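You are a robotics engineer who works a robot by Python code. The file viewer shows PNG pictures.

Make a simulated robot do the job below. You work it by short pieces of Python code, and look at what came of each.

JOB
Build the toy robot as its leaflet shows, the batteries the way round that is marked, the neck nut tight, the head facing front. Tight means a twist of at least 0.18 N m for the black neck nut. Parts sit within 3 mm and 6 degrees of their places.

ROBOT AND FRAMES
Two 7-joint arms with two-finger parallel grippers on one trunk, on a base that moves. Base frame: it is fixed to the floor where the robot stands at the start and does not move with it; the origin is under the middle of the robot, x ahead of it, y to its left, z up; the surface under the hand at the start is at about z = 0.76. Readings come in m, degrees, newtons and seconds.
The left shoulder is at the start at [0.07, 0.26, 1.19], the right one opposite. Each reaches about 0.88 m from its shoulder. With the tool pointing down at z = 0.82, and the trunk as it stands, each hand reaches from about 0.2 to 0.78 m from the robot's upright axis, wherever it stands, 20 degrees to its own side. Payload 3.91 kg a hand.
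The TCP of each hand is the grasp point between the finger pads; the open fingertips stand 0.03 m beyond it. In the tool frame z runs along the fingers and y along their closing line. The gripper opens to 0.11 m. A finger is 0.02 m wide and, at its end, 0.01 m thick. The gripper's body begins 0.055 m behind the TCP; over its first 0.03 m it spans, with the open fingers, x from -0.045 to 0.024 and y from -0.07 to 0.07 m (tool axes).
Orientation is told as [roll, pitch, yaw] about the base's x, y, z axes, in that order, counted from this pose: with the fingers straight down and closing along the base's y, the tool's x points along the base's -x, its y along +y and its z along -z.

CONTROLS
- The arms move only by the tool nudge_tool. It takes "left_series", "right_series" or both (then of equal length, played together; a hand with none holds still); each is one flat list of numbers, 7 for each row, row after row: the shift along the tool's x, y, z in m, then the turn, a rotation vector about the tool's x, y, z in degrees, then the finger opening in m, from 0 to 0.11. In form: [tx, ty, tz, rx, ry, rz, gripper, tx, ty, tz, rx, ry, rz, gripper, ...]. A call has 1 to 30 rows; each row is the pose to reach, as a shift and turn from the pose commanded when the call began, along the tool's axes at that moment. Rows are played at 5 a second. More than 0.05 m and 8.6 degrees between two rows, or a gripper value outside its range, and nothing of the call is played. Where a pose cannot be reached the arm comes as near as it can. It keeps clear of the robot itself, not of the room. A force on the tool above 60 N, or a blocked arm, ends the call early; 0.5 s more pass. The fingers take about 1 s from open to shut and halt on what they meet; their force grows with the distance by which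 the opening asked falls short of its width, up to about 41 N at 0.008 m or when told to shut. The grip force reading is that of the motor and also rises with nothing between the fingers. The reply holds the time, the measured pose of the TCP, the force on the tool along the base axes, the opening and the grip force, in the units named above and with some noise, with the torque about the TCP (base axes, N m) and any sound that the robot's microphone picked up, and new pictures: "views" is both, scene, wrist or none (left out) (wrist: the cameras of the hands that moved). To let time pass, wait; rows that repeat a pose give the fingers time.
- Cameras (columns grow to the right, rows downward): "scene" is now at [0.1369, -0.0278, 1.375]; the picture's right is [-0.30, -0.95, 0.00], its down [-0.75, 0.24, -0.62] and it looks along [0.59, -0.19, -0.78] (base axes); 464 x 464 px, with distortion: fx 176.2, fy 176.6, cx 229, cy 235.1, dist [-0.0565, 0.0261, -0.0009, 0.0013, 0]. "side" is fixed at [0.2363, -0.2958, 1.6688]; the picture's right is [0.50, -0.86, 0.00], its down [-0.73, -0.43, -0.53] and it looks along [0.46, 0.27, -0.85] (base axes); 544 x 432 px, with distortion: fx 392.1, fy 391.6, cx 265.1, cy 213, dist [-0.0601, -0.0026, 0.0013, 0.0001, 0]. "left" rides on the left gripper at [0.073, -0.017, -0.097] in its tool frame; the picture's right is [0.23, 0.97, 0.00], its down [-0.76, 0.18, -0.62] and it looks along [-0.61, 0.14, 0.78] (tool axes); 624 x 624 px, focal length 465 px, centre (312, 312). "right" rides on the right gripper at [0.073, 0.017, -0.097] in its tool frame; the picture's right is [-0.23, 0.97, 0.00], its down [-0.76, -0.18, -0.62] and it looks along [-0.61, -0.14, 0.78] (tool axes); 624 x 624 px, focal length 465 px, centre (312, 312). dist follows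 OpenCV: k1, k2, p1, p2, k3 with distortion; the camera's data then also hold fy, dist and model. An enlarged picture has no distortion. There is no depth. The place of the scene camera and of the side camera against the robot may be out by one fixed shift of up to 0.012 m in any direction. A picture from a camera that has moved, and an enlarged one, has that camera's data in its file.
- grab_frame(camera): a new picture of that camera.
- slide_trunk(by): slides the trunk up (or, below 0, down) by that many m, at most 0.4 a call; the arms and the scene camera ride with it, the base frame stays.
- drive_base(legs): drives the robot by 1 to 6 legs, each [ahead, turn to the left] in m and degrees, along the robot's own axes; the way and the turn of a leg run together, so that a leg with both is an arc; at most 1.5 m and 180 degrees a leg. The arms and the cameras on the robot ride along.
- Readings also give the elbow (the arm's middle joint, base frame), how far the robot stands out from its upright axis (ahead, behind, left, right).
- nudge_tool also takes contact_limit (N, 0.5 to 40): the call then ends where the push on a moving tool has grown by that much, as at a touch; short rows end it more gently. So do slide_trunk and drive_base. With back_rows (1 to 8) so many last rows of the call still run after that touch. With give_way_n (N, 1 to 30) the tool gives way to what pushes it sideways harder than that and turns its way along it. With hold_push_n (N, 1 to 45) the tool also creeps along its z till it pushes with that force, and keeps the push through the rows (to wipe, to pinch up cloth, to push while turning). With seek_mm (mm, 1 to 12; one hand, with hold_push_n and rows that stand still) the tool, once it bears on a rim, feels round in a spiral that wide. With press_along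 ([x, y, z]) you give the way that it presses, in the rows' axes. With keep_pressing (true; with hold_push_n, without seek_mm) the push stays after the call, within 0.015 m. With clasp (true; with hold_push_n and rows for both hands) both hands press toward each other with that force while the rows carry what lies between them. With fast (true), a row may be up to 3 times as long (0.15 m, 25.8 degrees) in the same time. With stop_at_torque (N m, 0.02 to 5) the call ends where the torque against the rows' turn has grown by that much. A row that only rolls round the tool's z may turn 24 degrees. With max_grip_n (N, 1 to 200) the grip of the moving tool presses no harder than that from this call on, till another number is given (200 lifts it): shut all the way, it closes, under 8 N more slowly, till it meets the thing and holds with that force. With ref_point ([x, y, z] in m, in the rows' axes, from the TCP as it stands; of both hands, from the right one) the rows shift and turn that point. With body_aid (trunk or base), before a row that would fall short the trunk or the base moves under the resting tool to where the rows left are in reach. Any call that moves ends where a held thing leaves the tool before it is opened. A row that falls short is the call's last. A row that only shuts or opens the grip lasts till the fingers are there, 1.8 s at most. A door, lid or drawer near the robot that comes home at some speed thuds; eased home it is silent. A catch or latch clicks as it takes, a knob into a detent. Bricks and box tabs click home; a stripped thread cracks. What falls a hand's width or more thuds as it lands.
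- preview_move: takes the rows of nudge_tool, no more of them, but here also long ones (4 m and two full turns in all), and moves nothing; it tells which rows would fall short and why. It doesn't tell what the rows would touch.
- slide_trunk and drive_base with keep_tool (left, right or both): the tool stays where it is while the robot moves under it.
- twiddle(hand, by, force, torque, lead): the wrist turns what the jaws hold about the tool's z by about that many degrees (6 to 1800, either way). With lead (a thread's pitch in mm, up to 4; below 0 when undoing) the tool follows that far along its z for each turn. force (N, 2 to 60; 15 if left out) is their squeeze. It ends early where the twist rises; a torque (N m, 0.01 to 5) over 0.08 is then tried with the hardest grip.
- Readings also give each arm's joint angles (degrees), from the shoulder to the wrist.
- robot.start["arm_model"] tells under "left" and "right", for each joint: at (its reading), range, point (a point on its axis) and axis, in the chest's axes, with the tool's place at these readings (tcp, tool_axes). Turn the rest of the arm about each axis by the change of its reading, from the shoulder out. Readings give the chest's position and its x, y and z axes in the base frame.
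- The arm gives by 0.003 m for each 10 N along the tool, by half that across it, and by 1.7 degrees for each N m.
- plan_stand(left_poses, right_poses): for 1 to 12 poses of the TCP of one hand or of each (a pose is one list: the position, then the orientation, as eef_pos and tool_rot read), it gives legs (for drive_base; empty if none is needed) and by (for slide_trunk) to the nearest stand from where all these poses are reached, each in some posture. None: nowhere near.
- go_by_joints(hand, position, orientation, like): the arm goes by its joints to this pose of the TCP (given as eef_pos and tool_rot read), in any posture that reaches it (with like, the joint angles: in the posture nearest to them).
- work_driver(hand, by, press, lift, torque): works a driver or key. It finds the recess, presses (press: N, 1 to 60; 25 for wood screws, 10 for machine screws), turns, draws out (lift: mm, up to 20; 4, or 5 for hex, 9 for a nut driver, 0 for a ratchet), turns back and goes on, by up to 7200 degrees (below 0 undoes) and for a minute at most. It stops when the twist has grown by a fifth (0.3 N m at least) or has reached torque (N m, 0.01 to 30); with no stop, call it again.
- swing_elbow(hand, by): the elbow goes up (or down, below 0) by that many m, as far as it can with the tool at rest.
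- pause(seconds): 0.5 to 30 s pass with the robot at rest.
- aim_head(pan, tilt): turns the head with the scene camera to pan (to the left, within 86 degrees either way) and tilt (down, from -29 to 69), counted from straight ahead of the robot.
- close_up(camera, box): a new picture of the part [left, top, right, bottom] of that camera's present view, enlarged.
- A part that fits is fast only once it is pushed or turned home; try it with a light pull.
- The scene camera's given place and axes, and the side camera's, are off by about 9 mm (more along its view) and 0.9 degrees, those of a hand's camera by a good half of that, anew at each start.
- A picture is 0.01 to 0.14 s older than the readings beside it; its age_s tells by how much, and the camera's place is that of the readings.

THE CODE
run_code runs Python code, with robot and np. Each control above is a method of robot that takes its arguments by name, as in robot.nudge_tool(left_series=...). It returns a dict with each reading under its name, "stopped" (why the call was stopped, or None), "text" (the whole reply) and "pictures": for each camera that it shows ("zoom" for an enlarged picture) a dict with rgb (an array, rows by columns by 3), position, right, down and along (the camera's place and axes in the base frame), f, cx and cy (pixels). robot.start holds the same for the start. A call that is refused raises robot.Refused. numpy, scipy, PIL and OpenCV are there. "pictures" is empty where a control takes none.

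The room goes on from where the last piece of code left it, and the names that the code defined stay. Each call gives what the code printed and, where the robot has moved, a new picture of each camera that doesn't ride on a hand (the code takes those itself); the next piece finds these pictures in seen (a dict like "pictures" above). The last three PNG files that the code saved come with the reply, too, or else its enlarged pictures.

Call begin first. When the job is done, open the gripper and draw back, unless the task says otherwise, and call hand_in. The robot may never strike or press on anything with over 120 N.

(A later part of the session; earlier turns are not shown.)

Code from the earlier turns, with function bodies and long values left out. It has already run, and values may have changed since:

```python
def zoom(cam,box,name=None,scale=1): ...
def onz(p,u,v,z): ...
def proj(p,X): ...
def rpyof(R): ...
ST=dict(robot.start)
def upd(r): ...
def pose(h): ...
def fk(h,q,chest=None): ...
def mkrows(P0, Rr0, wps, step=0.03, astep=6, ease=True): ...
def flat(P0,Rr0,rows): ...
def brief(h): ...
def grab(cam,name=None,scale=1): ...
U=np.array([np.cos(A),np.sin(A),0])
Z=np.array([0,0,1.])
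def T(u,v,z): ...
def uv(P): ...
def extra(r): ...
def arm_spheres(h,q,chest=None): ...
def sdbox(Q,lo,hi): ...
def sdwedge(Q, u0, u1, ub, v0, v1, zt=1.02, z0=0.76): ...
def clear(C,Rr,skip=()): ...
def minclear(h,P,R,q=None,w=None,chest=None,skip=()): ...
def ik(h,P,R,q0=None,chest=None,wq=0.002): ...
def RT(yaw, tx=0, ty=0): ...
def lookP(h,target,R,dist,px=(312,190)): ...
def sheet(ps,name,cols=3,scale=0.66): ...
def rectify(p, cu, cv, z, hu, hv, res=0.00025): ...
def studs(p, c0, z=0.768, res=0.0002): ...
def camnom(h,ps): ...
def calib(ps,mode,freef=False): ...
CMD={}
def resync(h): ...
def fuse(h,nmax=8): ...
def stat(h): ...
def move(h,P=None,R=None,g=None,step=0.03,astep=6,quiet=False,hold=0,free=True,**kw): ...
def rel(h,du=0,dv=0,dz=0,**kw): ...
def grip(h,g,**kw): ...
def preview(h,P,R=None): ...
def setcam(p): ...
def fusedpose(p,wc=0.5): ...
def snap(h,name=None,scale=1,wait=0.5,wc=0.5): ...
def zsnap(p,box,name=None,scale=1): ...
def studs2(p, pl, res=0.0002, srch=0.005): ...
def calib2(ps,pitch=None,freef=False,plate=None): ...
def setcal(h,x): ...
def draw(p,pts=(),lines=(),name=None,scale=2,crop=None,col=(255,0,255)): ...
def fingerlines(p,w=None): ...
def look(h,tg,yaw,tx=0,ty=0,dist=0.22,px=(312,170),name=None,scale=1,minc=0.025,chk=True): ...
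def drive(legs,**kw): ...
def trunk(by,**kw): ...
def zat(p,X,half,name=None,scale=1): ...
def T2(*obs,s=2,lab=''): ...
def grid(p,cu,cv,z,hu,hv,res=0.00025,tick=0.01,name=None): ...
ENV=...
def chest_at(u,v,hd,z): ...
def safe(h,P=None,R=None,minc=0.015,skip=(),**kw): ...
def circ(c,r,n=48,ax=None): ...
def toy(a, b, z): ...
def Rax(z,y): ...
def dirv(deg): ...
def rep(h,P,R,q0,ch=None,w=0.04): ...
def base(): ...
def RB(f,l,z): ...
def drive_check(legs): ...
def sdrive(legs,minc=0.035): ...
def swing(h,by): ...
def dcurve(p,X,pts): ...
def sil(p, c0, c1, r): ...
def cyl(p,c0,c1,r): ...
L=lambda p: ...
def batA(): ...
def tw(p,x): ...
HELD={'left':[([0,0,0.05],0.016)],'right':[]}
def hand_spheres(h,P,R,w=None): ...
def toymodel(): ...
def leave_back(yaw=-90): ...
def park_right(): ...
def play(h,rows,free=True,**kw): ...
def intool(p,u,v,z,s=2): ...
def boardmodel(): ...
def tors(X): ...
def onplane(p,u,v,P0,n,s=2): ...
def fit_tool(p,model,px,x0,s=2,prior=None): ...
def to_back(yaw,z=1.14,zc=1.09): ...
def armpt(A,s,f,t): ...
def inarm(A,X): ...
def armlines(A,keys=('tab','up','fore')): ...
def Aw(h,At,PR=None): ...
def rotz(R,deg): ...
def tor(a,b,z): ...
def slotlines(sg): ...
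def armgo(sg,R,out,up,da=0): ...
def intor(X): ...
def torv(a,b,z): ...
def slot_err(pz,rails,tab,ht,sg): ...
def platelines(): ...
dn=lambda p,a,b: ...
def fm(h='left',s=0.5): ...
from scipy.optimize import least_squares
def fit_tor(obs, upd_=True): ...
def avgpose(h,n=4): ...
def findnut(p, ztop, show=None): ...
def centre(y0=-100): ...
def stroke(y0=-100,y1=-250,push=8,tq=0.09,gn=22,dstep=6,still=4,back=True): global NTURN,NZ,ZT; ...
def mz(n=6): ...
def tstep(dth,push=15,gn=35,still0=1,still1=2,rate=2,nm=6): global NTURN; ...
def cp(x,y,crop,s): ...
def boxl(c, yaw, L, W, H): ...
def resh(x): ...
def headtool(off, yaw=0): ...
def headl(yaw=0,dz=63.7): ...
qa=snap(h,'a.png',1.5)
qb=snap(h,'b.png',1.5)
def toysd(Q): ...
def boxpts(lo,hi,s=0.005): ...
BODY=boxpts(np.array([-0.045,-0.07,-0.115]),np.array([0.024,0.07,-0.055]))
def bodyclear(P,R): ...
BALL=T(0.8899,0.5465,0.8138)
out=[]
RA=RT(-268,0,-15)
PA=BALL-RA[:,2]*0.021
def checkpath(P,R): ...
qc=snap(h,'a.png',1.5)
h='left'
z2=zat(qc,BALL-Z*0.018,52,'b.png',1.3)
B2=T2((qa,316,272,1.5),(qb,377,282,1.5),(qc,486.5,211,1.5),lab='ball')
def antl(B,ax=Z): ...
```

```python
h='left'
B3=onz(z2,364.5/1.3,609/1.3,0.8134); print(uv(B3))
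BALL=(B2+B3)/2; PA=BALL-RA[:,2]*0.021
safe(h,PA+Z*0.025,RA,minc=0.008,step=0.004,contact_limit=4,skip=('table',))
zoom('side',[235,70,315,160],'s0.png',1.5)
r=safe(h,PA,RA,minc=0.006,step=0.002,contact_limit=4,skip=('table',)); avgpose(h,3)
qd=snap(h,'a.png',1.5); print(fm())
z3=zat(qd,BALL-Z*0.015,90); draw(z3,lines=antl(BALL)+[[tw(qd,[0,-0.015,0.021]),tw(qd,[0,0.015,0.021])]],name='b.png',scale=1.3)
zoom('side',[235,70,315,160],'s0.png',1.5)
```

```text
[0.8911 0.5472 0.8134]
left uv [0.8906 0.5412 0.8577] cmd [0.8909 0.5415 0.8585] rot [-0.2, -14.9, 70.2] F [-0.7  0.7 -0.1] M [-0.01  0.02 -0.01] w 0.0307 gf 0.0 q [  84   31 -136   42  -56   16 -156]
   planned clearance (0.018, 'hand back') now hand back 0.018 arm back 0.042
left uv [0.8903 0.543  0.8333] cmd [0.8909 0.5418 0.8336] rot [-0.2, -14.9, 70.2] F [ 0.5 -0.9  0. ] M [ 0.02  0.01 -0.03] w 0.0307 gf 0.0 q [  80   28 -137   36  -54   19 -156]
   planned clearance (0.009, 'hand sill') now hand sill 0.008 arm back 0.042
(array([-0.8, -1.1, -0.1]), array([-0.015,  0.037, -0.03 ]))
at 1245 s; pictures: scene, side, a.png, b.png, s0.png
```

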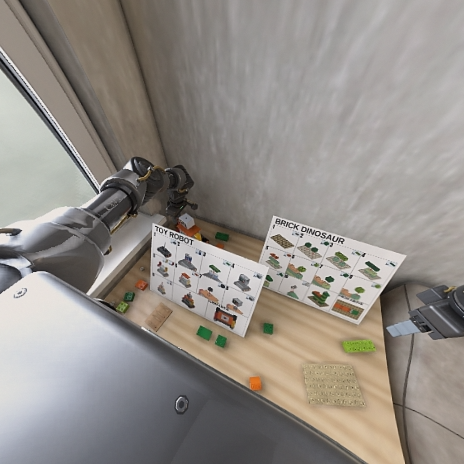

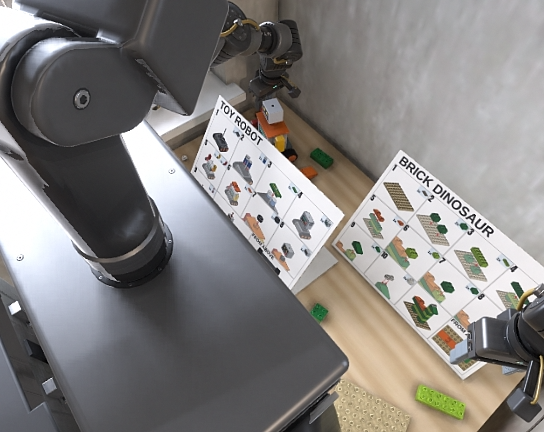

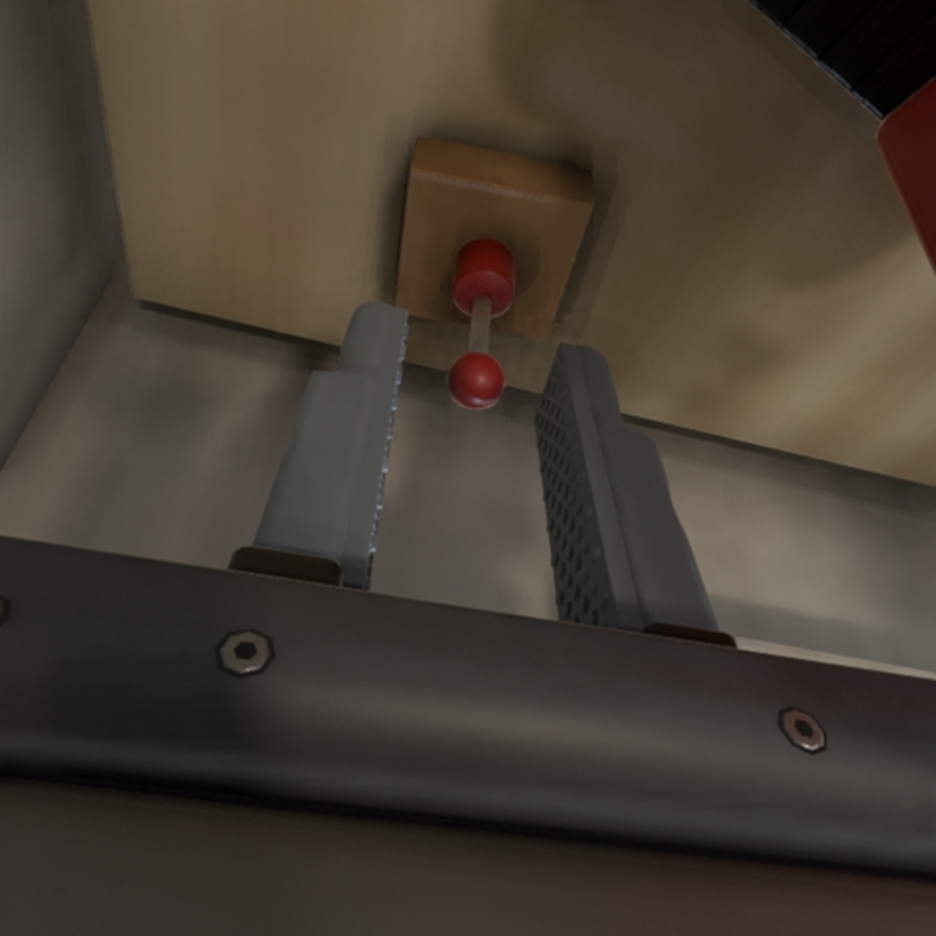

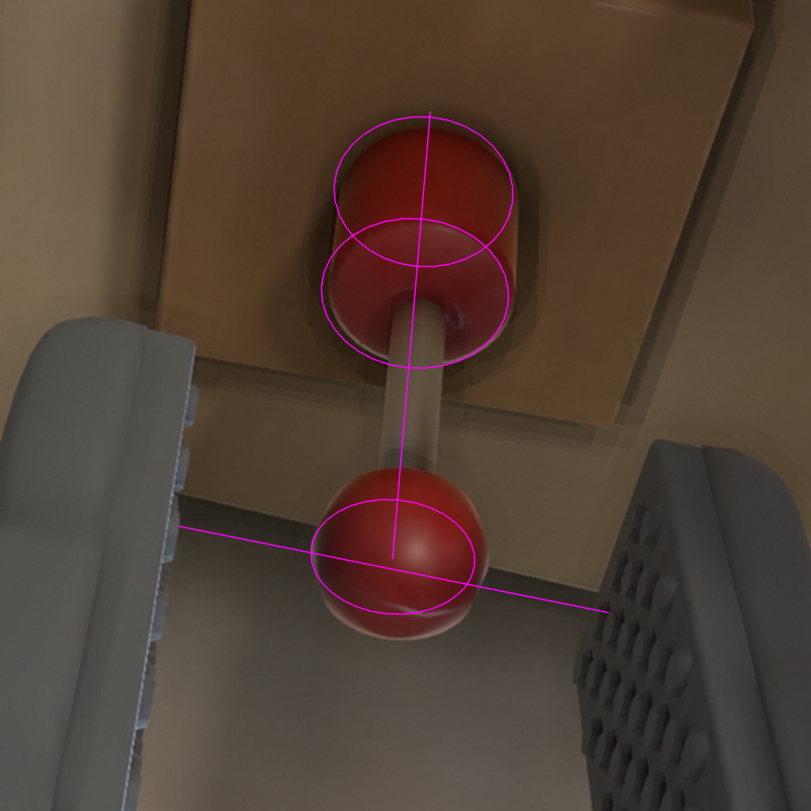

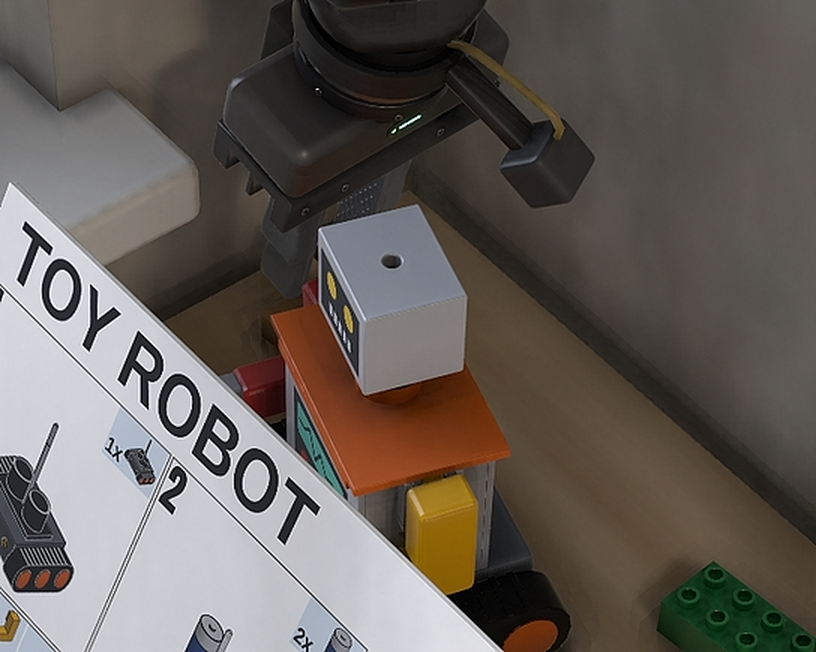

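```python
h='left'
grip(h,0.0,max_grip_n=18)
qe=snap(h); z4=zat(qe,BALL-Z*0.015,90); draw(z4,lines=antl(BALL)+[[tw(qe,[0,-0.015,0.021]),tw(qe,[0,0.015,0.021])]],name='a.png',scale=1.2)
rel(h,dz=0.006,step=0.001,contact_limit=4,free=False); print(fm())
qf=snap(h); z5=zat(qf,BALL-Z*0.015,110); draw(z5,lines=antl(BALL+Z*0.006)+[[tw(qf,[0,-0.015,0.021]),tw(qf,[0,0.015,0.021])]],name='b.png',scale=1.2)
```

```text
left uv [0.8905 0.5426 0.8336] cmd [0.8903 0.543  0.8333] rot [-0.1, -14.9, 70.2] F [0.5 0.4 0.7] M [-0.    0.01 -0.03] w 0.0105 gf 15.7 q [  80   28 -137   35  -54   19 -156]
left uv [0.8904 0.543  0.8379] cmd [0.8903 0.543  0.8393] rot [-0.1, -14.9, 70.2] F [-0.9 -0.2  0.2] M [-0.03 -0.01  0.03] w 0.0105 gf 15.8 q [  81   29 -136   37  -54   18 -156]
(array([-0.4, -0.1, -0.1]), array([-0.006, -0.013, -0.01 ]))
at 1249 s; pictures: scene, side, a.png, b.png
```

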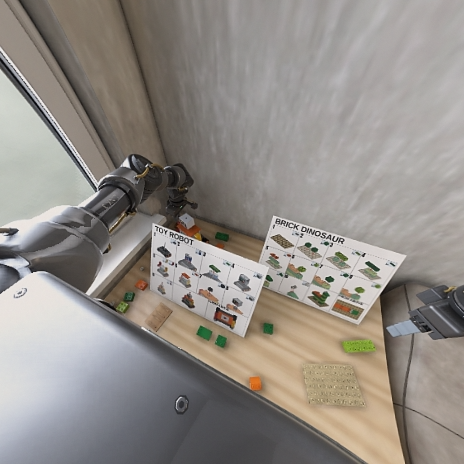

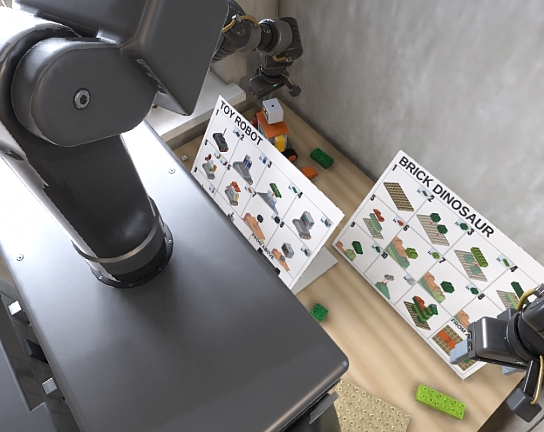

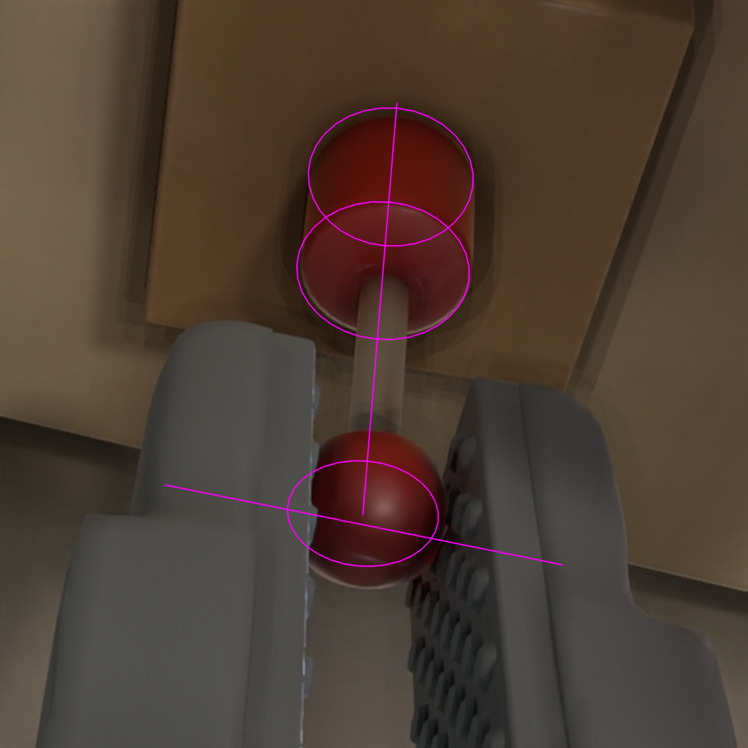

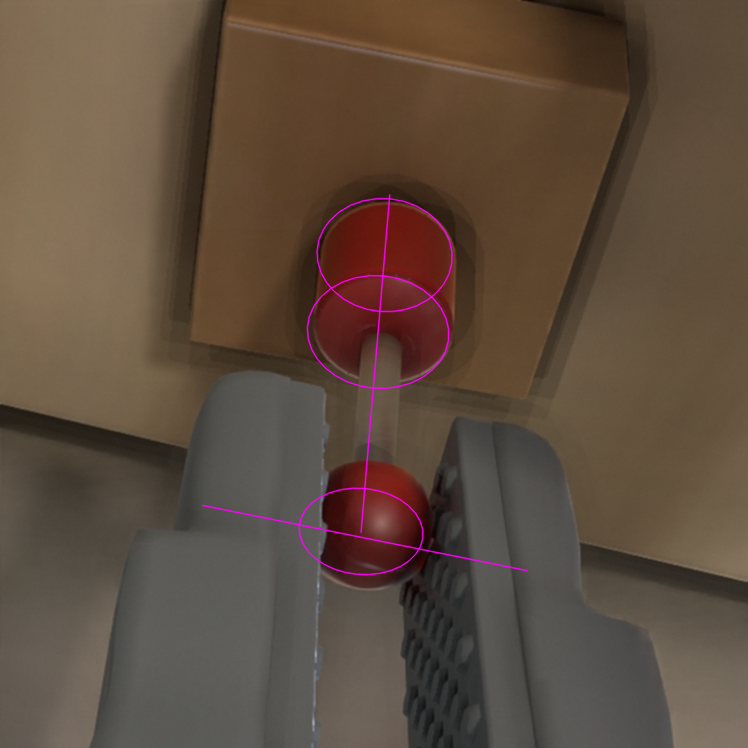

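```python
h='left'
rel(h,dz=0.018,step=0.002,contact_limit=4,free=False)
qf=snap(h); z5=zat(qf,tw(qf,[0,0,0.04]),130,'a.png',1.2)
rel(h,dz=0.05,step=0.005,quiet=True)
HELD['left']=[(RA.T@(-Z*d_)+np.array([0,0,0.021]),0.007) for d_ in(0.03,0.045)]
safe(h,CMD[h][0]+T(-0.01,-0.01,0.06),step=0.01,quiet=True)
safe(h,T(0.86,0.47,1.03),step=0.01,hold=1); avgpose(h,4)
qg=snap(h); z6=zat(qg,tw(qg,[0.006,0,0.045]),90,'b.png',1.2)
sg=zoom('side',[250,55,295,115],'s0.png',1.5)
```

```text
left uv [0.8905 0.5417 0.8564] cmd [0.8903 0.543  0.8573] rot [-0.1, -14.9, 70.2] F [ 0.5 -0.2  0.3] M [ 0.04  0.05 -0.02] w 0.0105 gf 16.5 q [  84   31 -136   42  -56   16 -156]
left uv [0.8602 0.469  1.0289] cmd [0.86   0.4698 1.0298] rot [-0.1, -14.9, 70.2] F [-0.3 -0.4 -0.3] M [0.02 0.01 0.01] w 0.0105 gf 16.1 q [ 109   38 -129   77  -76    8 -142]
   planned clearance (0.033, 'hand back') now hand toy 0.039 arm back 0.072
at 1262 s; pictures: scene, side, a.png, b.png, s0.png
```

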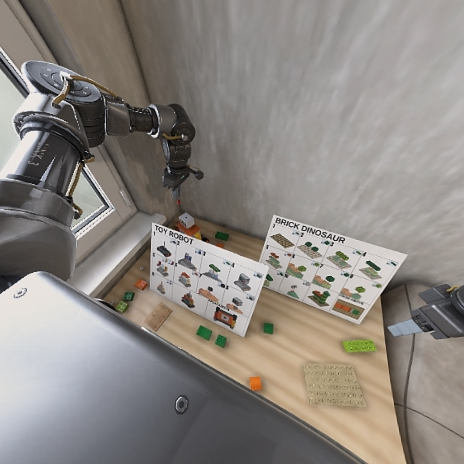

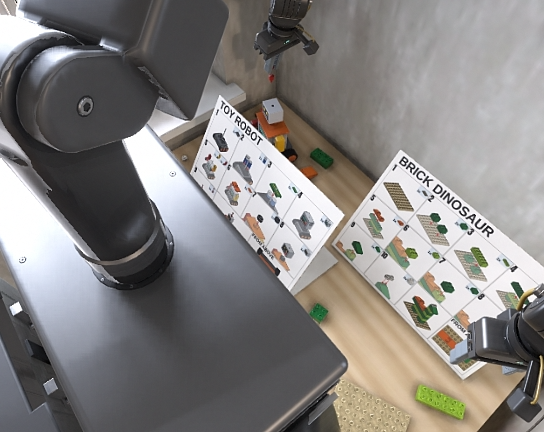

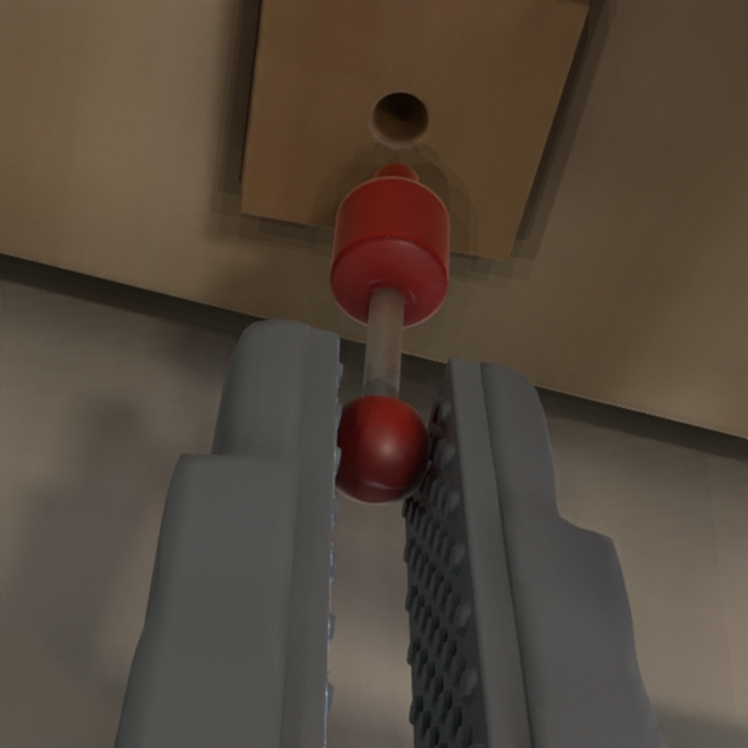

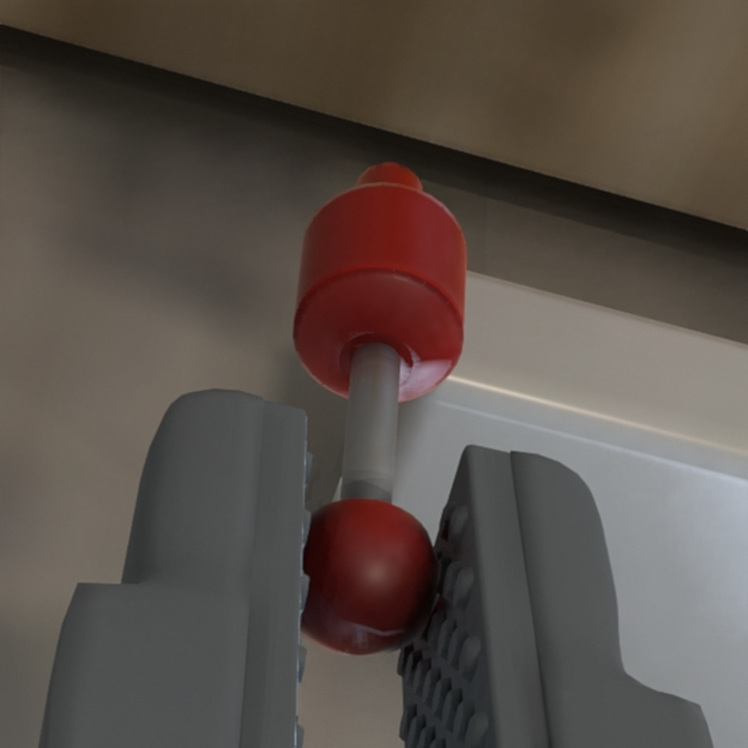

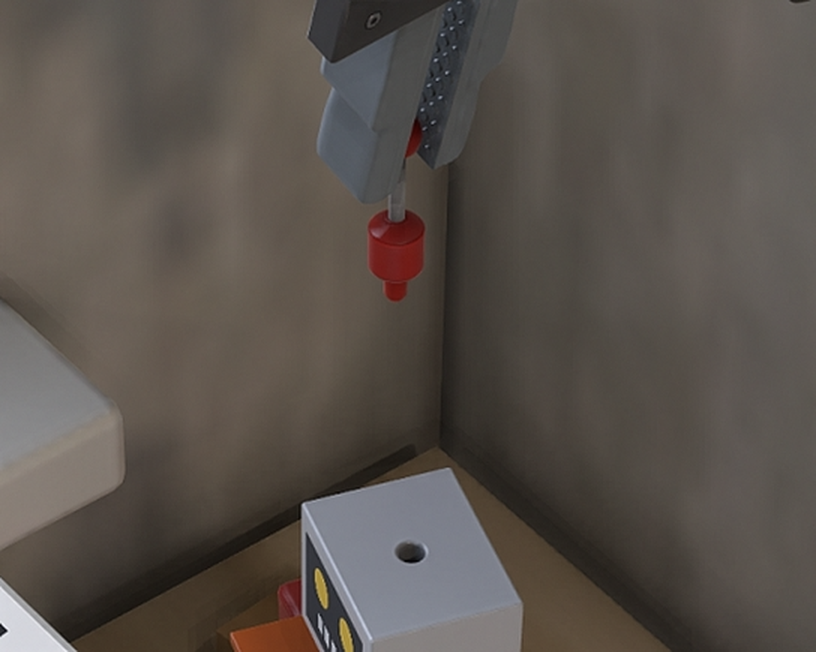

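```python
h='left'
bw=onz(z4,372/1.2,509/1.2,0.8134); bt=qe['Rf'].T@(bw-qe['Pf']); axt=qe['Rf'].T@(-Z)
print('ball tool',bt*1000,axt)
hb_=onz(z5,400/1.2,119.5/1.2,0.7745); print('block hole',uv(hb_),'ball',uv(bw),'pred now',uv(qf['Pf']+qf['Rf']@bt))
def antt(p,bt,axt,Lp=0.0484):
    B=tw(p,bt); ax=-(p['Rf']@axt); e1=np.cross(ax,U); e1/=np.linalg.norm(e1); e2=np.cross(ax,e1)
    cr=lambda c,r:[c+r*(e1*np.cos(t)+e2*np.sin(t)) for t in np.linspace(0,6.2832,33)]
    return [[B,B-ax*Lp],cr(B,0.006),cr(B-ax*0.0275,0.007),cr(B-ax*0.0389,0.007),cr(B-ax*(Lp-0.001),0.0028),cr(B-ax*Lp,0.002)]
draw(z6,lines=antt(qg,bt,axt),name='a.png',scale=1.3)
HOLE=tor(0,0,63.7)
pegt=bt+axt*0.0484
Pn=HOLE+Z*0.014-RA@pegt
print(uv(Pn),checkpath(Pn,RA))
safe(h,Pn+Z*0.012,RA,step=0.01,minc=0.008,quiet=True)
safe(h,Pn,RA,step=0.003,minc=0.004,contact_limit=3); avgpose(h,5)
qh=snap(h); z7=zat(qh,tw(qh,pegt),70)
draw(z7,lines=antt(qh,bt,axt)[2:]+[circ(HOLE,0.0035)],name='b.png',scale=1.4)
sg=zoom('side',[255,75,290,120],'s0.png',1.6)
```

```text
ball tool [ 2.0061 -0.0927 20.0791] [0.2575 0.0027 0.9663]
block hole [0.8901 0.5478 0.7745] ball [0.8903 0.5461 0.8134] pred now [0.89   0.5458 0.8372]
[0.8244 0.4186 1.0171] [('back', 0.053), ('toyleaf', 0.059), ('wall', 0.113)]
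left uv [0.825  0.4197 1.0172] cmd [0.8245 0.4188 1.0171] rot [-0.1, -14.9, 70.2] F [ 0.2  0.1 -0.6] M [-0.05  0.02 -0.01] w 0.0105 gf 16.4 q [ 110   38 -129   92  -75    5 -128]
   planned clearance (0.01, 'hand toy') now hand toy 0.01 arm back 0.109
at 1268 s; pictures: scene, side, a.png, b.png, s0.png
```

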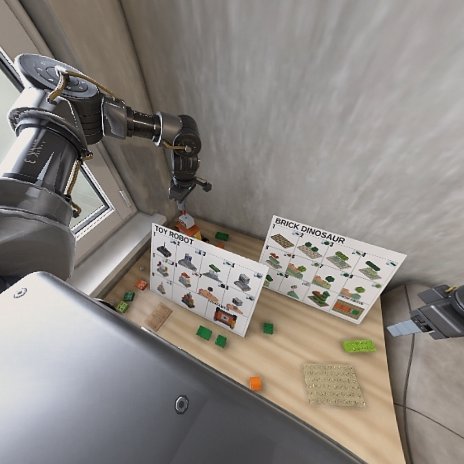

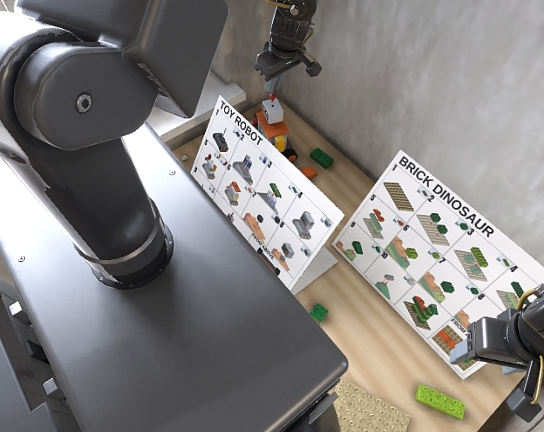

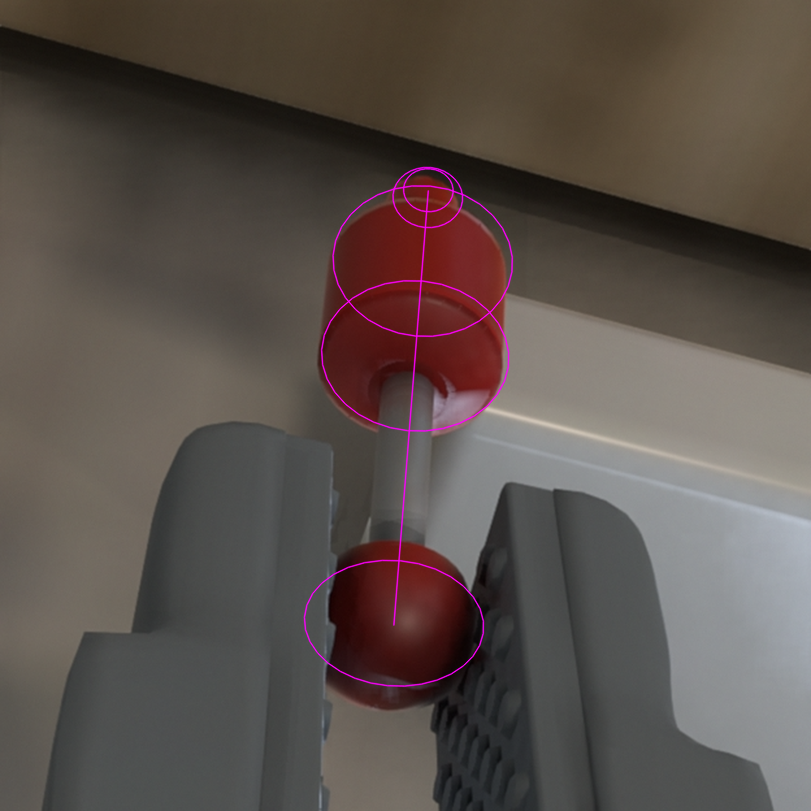

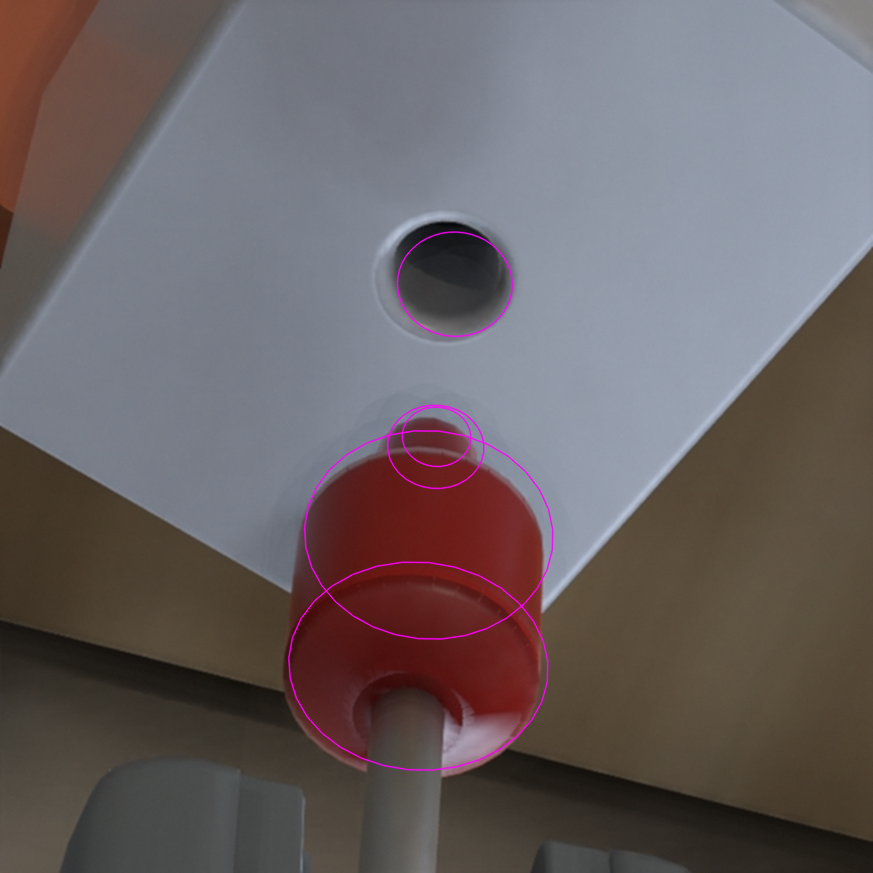

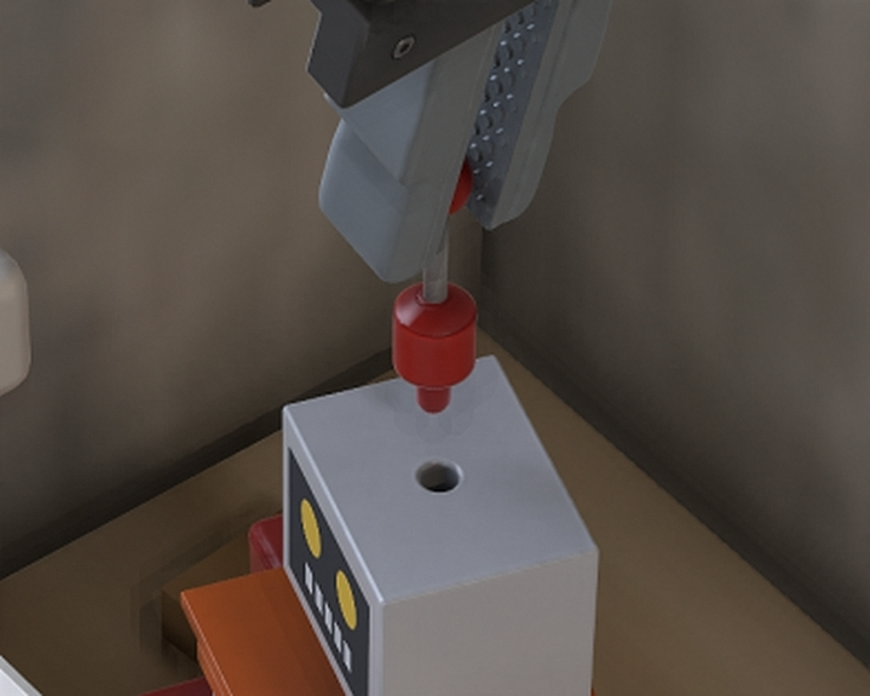

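```python
h='left'
print(type(sg), sg.keys() if isinstance(sg,dict) else '')
HW=onz(z7,446/1.4,277/1.4,HOLE[2]); print('hole',intor(HW))
sh=proj(sg,HW)[0]-np.array([439,476])/1.6; print('side shift px',sh)
def resp(X): return np.r_[proj(z7,X)[0]-np.array([429,448])/1.4,(proj(sg,X)[0]-sh-np.array([433.5,405])/1.6)*2]
s=least_squares(resp,tw(qh,pegt),x_scale=1e-3); PT=s.x; print('peg tip',intor(PT),np.round(s.fun,1),'model',intor(tw(qh,pegt)))
pegt2=qh['Rf'].T@(PT-qh['Pf']); ax2=(pegt2-bt); print(pegt2*1000,np.linalg.norm(ax2),uv(qh['Rf']@ax2/np.linalg.norm(ax2)))
d=HW+Z*0.003-PT; print(uv(d)*1000)
move(h,CMD[h][0]+d*[1,1,0],quiet=True)
move(h,CMD[h][0]+d*[0,0,1],step=0.002,hold=1,contact_limit=3); avgpose(h,4)
qi=snap(h); z8=zat(qi,tw(qi,pegt),70)
draw(z8,lines=antt(qi,bt,ax2/np.linalg.norm(ax2),np.linalg.norm(ax2))[4:]+[circ(HW,0.0035)],name='b.png',scale=1.4)
sg=zoom('side',[258,85,288,115],'s0.png',1.6)
```

```text
<class 'dict'> dict_keys(['position', 'right', 'down', 'along', 'f', 'cx', 'cy', 'age_s', 'rgb'])
hole [ 0.7438 -0.1259 63.7   ]
side shift px [-6.811 39.072]
peg tip [ 0.0844  1.358  78.7167] [-0.   0.4  0.4  0.5] model [-0.1109  0.9284 77.9431]
[13.9517 -0.2973 66.185 ] 0.04762865421997003 [ 0.0065  0.0073 -1.    ]
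[  0.1485  -1.617  -12.0167]
left uv [0.8248 0.4187 1.0042] cmd [0.8251 0.4181 1.0052] rot [-0.1, -14.9, 70.2] F [-0.2  0.1  0.7] M [ 0.01  0.02 -0.04] w 0.0105 gf 15.6 q [ 108   38 -129   92  -74    4 -127]
at 1273 s; pictures: scene, side, b.png, s0.png
```

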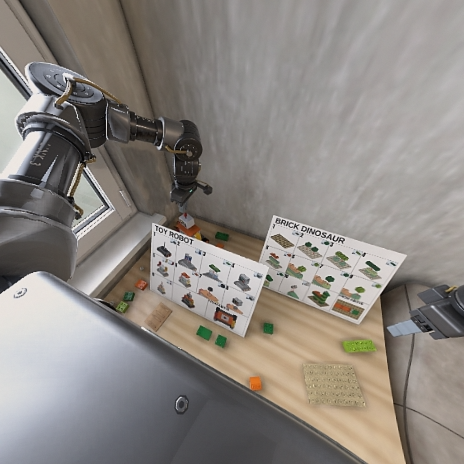

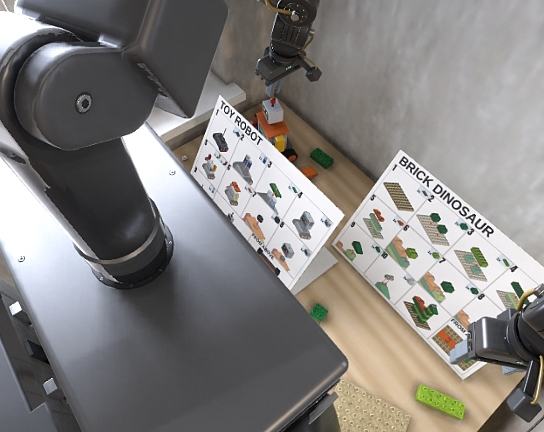

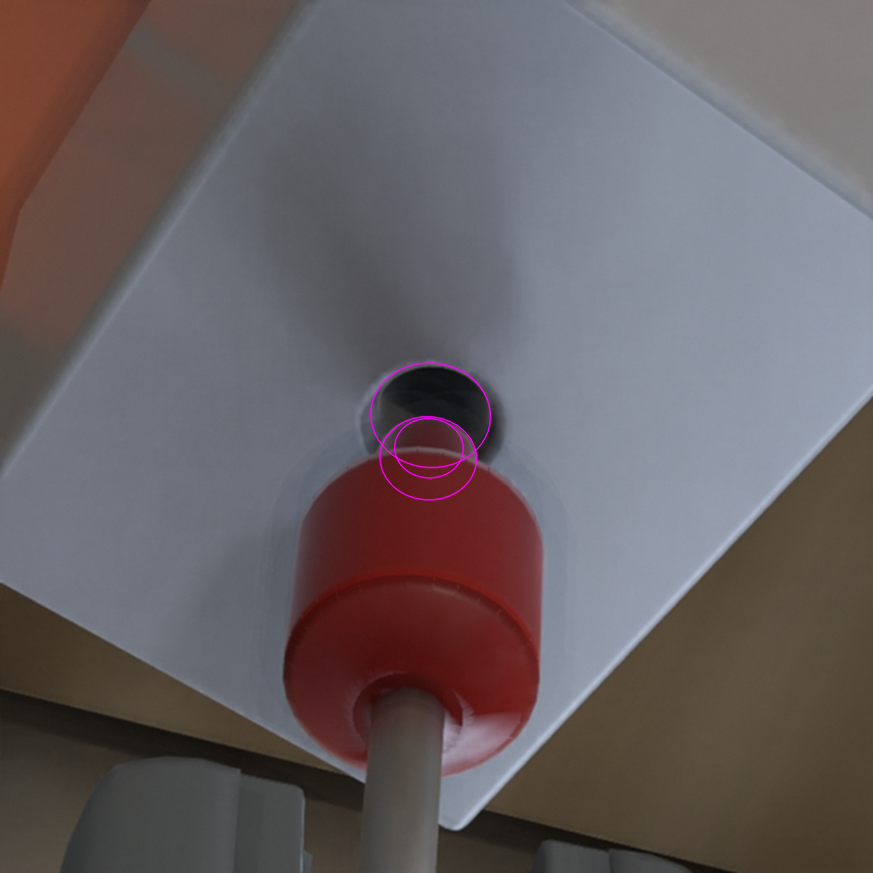

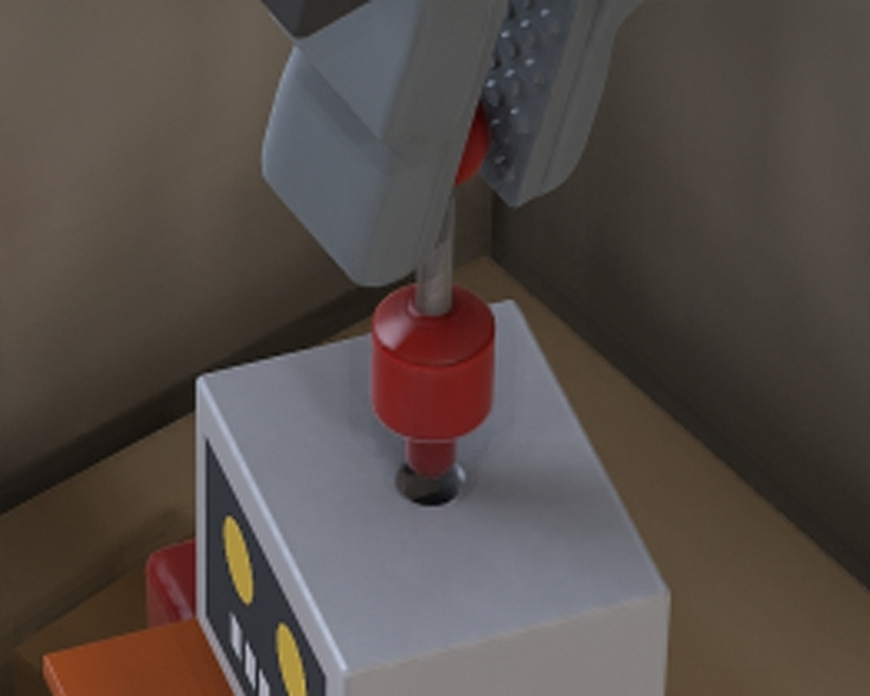

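```python
h='left'
r=rel(h,dz=-0.008,step=0.001,contact_limit=2.5,free=False); print(fm(),intor(pose(h)[0]+pose(h)[1]@pegt2))
qi=snap(h); z8=zat(qi,tw(qi,pegt),70)
draw(z8,lines=antt(qi,bt,ax2/np.linalg.norm(ax2),np.linalg.norm(ax2))[2:4],name='b.png',scale=1.2)
sg=zoom('side',[258,85,288,115],'s0.png',1.4)
```

```text
left uv [0.8253 0.4171 0.997 ] cmd [0.8247 0.4187 0.9963] rot [-0.1, -14.9, 70.2] F [-0.5 -0.5  0. ] M [-0.01  0.02  0.02] w 0.0105 gf 16.0 q [ 108   38 -129   92  -74    4 -127]
(array([-0.3, -0.1,  0. ]), array([ 0.017, -0.015,  0.03 ])) [ 1.6838 -0.6963 58.4536]
at 1276 s; pictures: scene, side, b.png, s0.png
```

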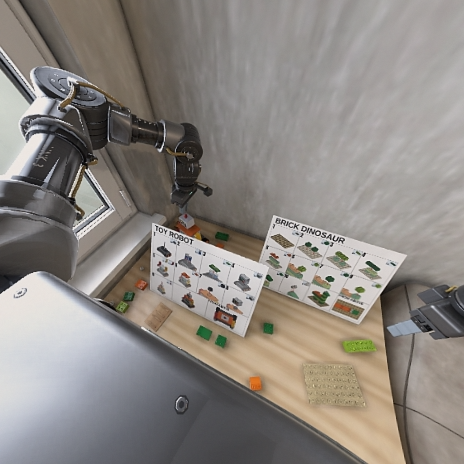

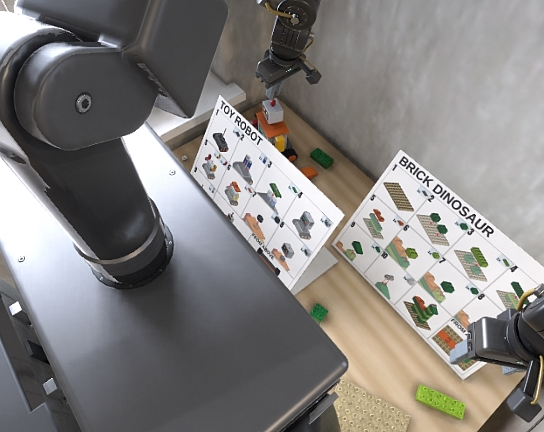

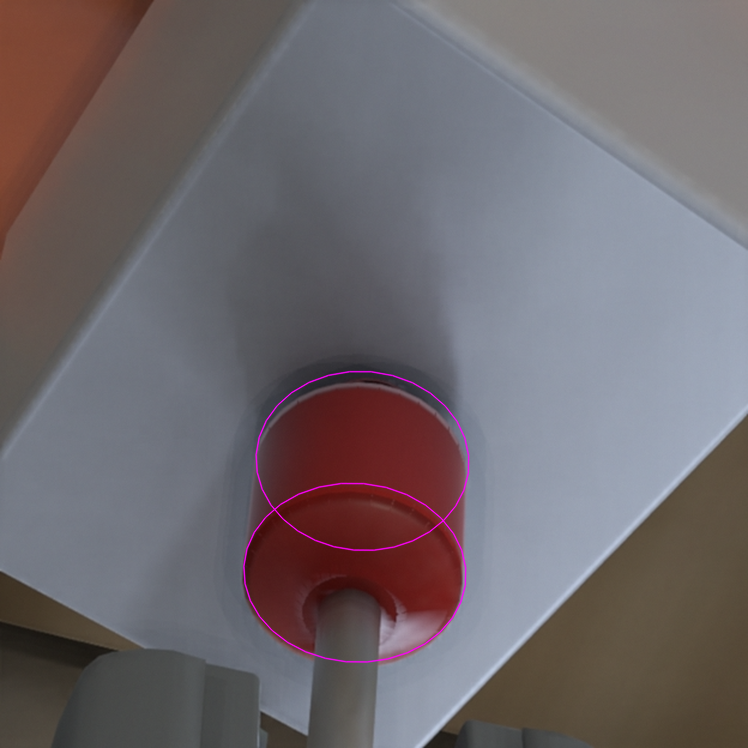

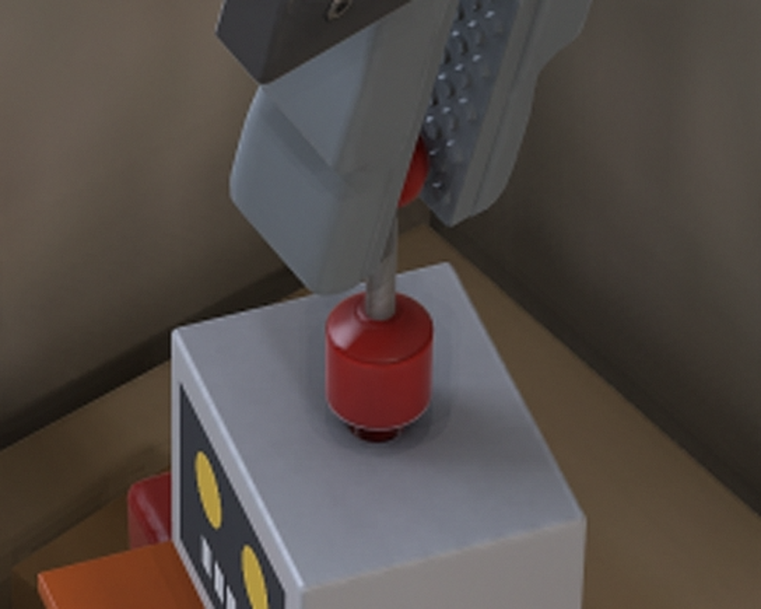

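```python
h='left'
r=rel(h,dz=-0.009,step=0.001,contact_limit=4,free=False); print(fm(),intor(pose(h)[0]+pose(h)[1]@pegt2))
qi=snap(h); z8=zat(qi,tw(qi,pegt*0.8),90)
draw(z8,lines=antt(qi,bt,ax2/np.linalg.norm(ax2),np.linalg.norm(ax2))[1:4],name='b.png',scale=1.2)
sg=zoom('side',[258,85,288,115],'s0.png',1.4)
```

```text
>> heard: snap | stopped in row 7 (left hand): the force on the tool changed by as much as was asked; the commanded pose now lies on the row's line, as far along as the tool got
left uv [0.8252 0.4175 0.9934] cmd [0.8247 0.4187 0.9934] rot [-0.1, -14.9, 70.2] F [0.3 0.2 0.8] M [-0.01  0.04  0.  ] w 0.0105 gf 16.3 q [ 107   38 -129   91  -73    4 -127]
(array([ 0.1, -1. ,  0. ]), array([-0.013,  0.006,  0.   ])) [ 1.4755 -0.3622 54.7475]
at 1278 s; pictures: scene, side, b.png, s0.png
```

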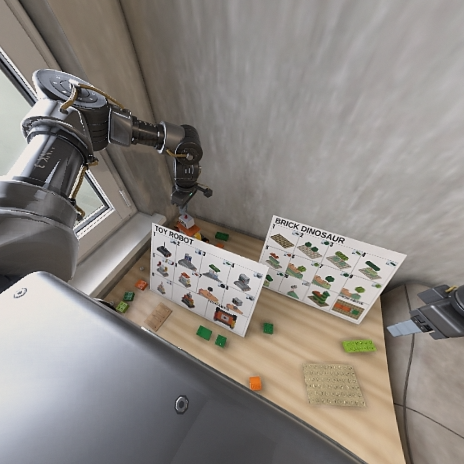

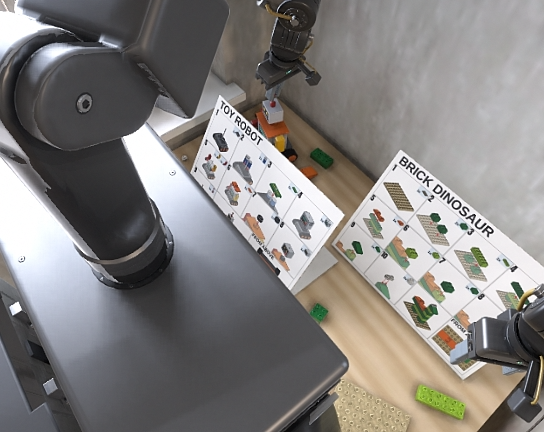

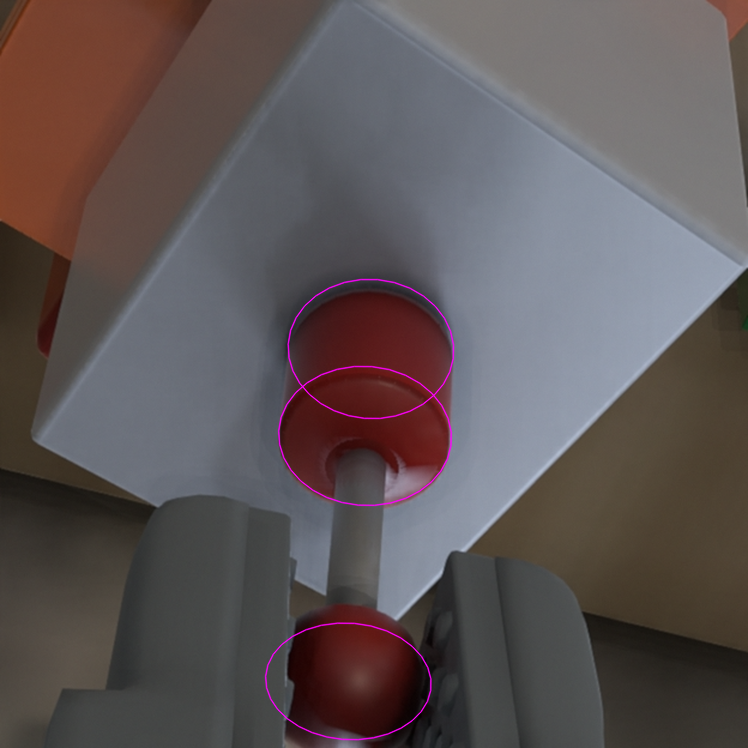

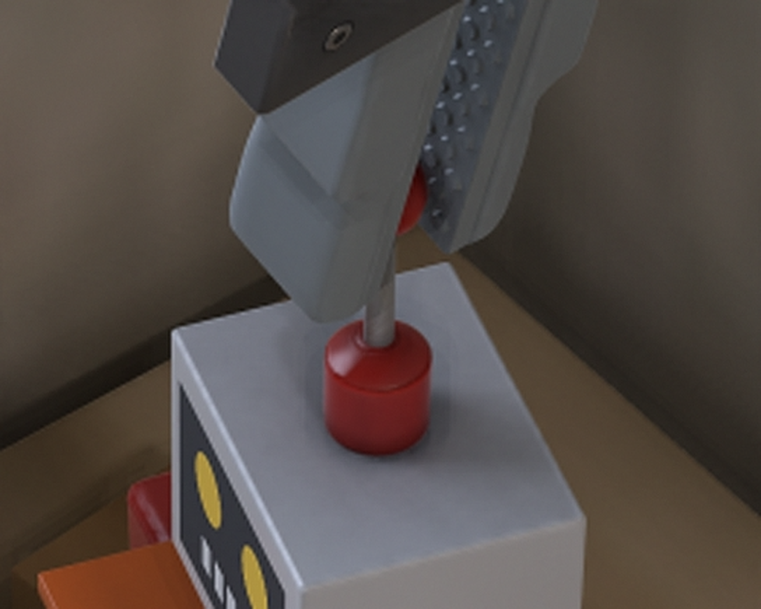

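```python
h='left'
z0=CMD[h][0].copy()
for i in range(4):
    rel(h,dz=0.0004,step=0.001,quiet=True,free=False)
    ms=[(upd(robot.pause(seconds=0.5)),pose(h)[0],ST['left_ft_force'][2])[1:] for k in range(4)]
    F=np.mean([m[1] for m in ms]); print('cmd',round(intor(CMD[h][0])[2],1),'meas',np.round(intor(np.mean([m[0] for m in ms],0)),1),'Fz',round(F,1))
    if F<-1.4: break
move(h,z0,step=0.001,quiet=True,free=False); print(fm())
grip(h,0.04); HELD['left']=[]
rel(h,dz=0.04,step=0.008,hold=1); avgpose(h,3)
qj=snap(h,'a.png',1.5)
sg=zoom('side',[245,85,305,160],'s0.png',1.6)
```

```text
cmd 122.7 meas [  2.4  -3.6 122.3] Fz -2.8
(array([-0.4,  0.1, -2.4]), array([-0.073,  0.046,  0.   ]))
left uv [0.8256 0.4178 0.9932] cmd [0.8247 0.4187 0.9934] rot [-0.2, -14.9, 70.2] F [-0.4 -0.4 -0.5] M [0.04 0.04 0.01] w 0.0409 gf 0.1 q [ 107   38 -129   91  -73    4 -127]
left uv [0.8258 0.4169 1.034 ] cmd [0.8249 0.4182 1.0335] rot [-0.3, -14.9, 70.2] F [-0.5 -1.3 -1.2] M [-0.   -0.04 -0.03] w 0.0409 gf 0.0 q [ 112   38 -128   93  -77    6 -128]
at 1286 s; pictures: scene, side, a.png, s0.png
```

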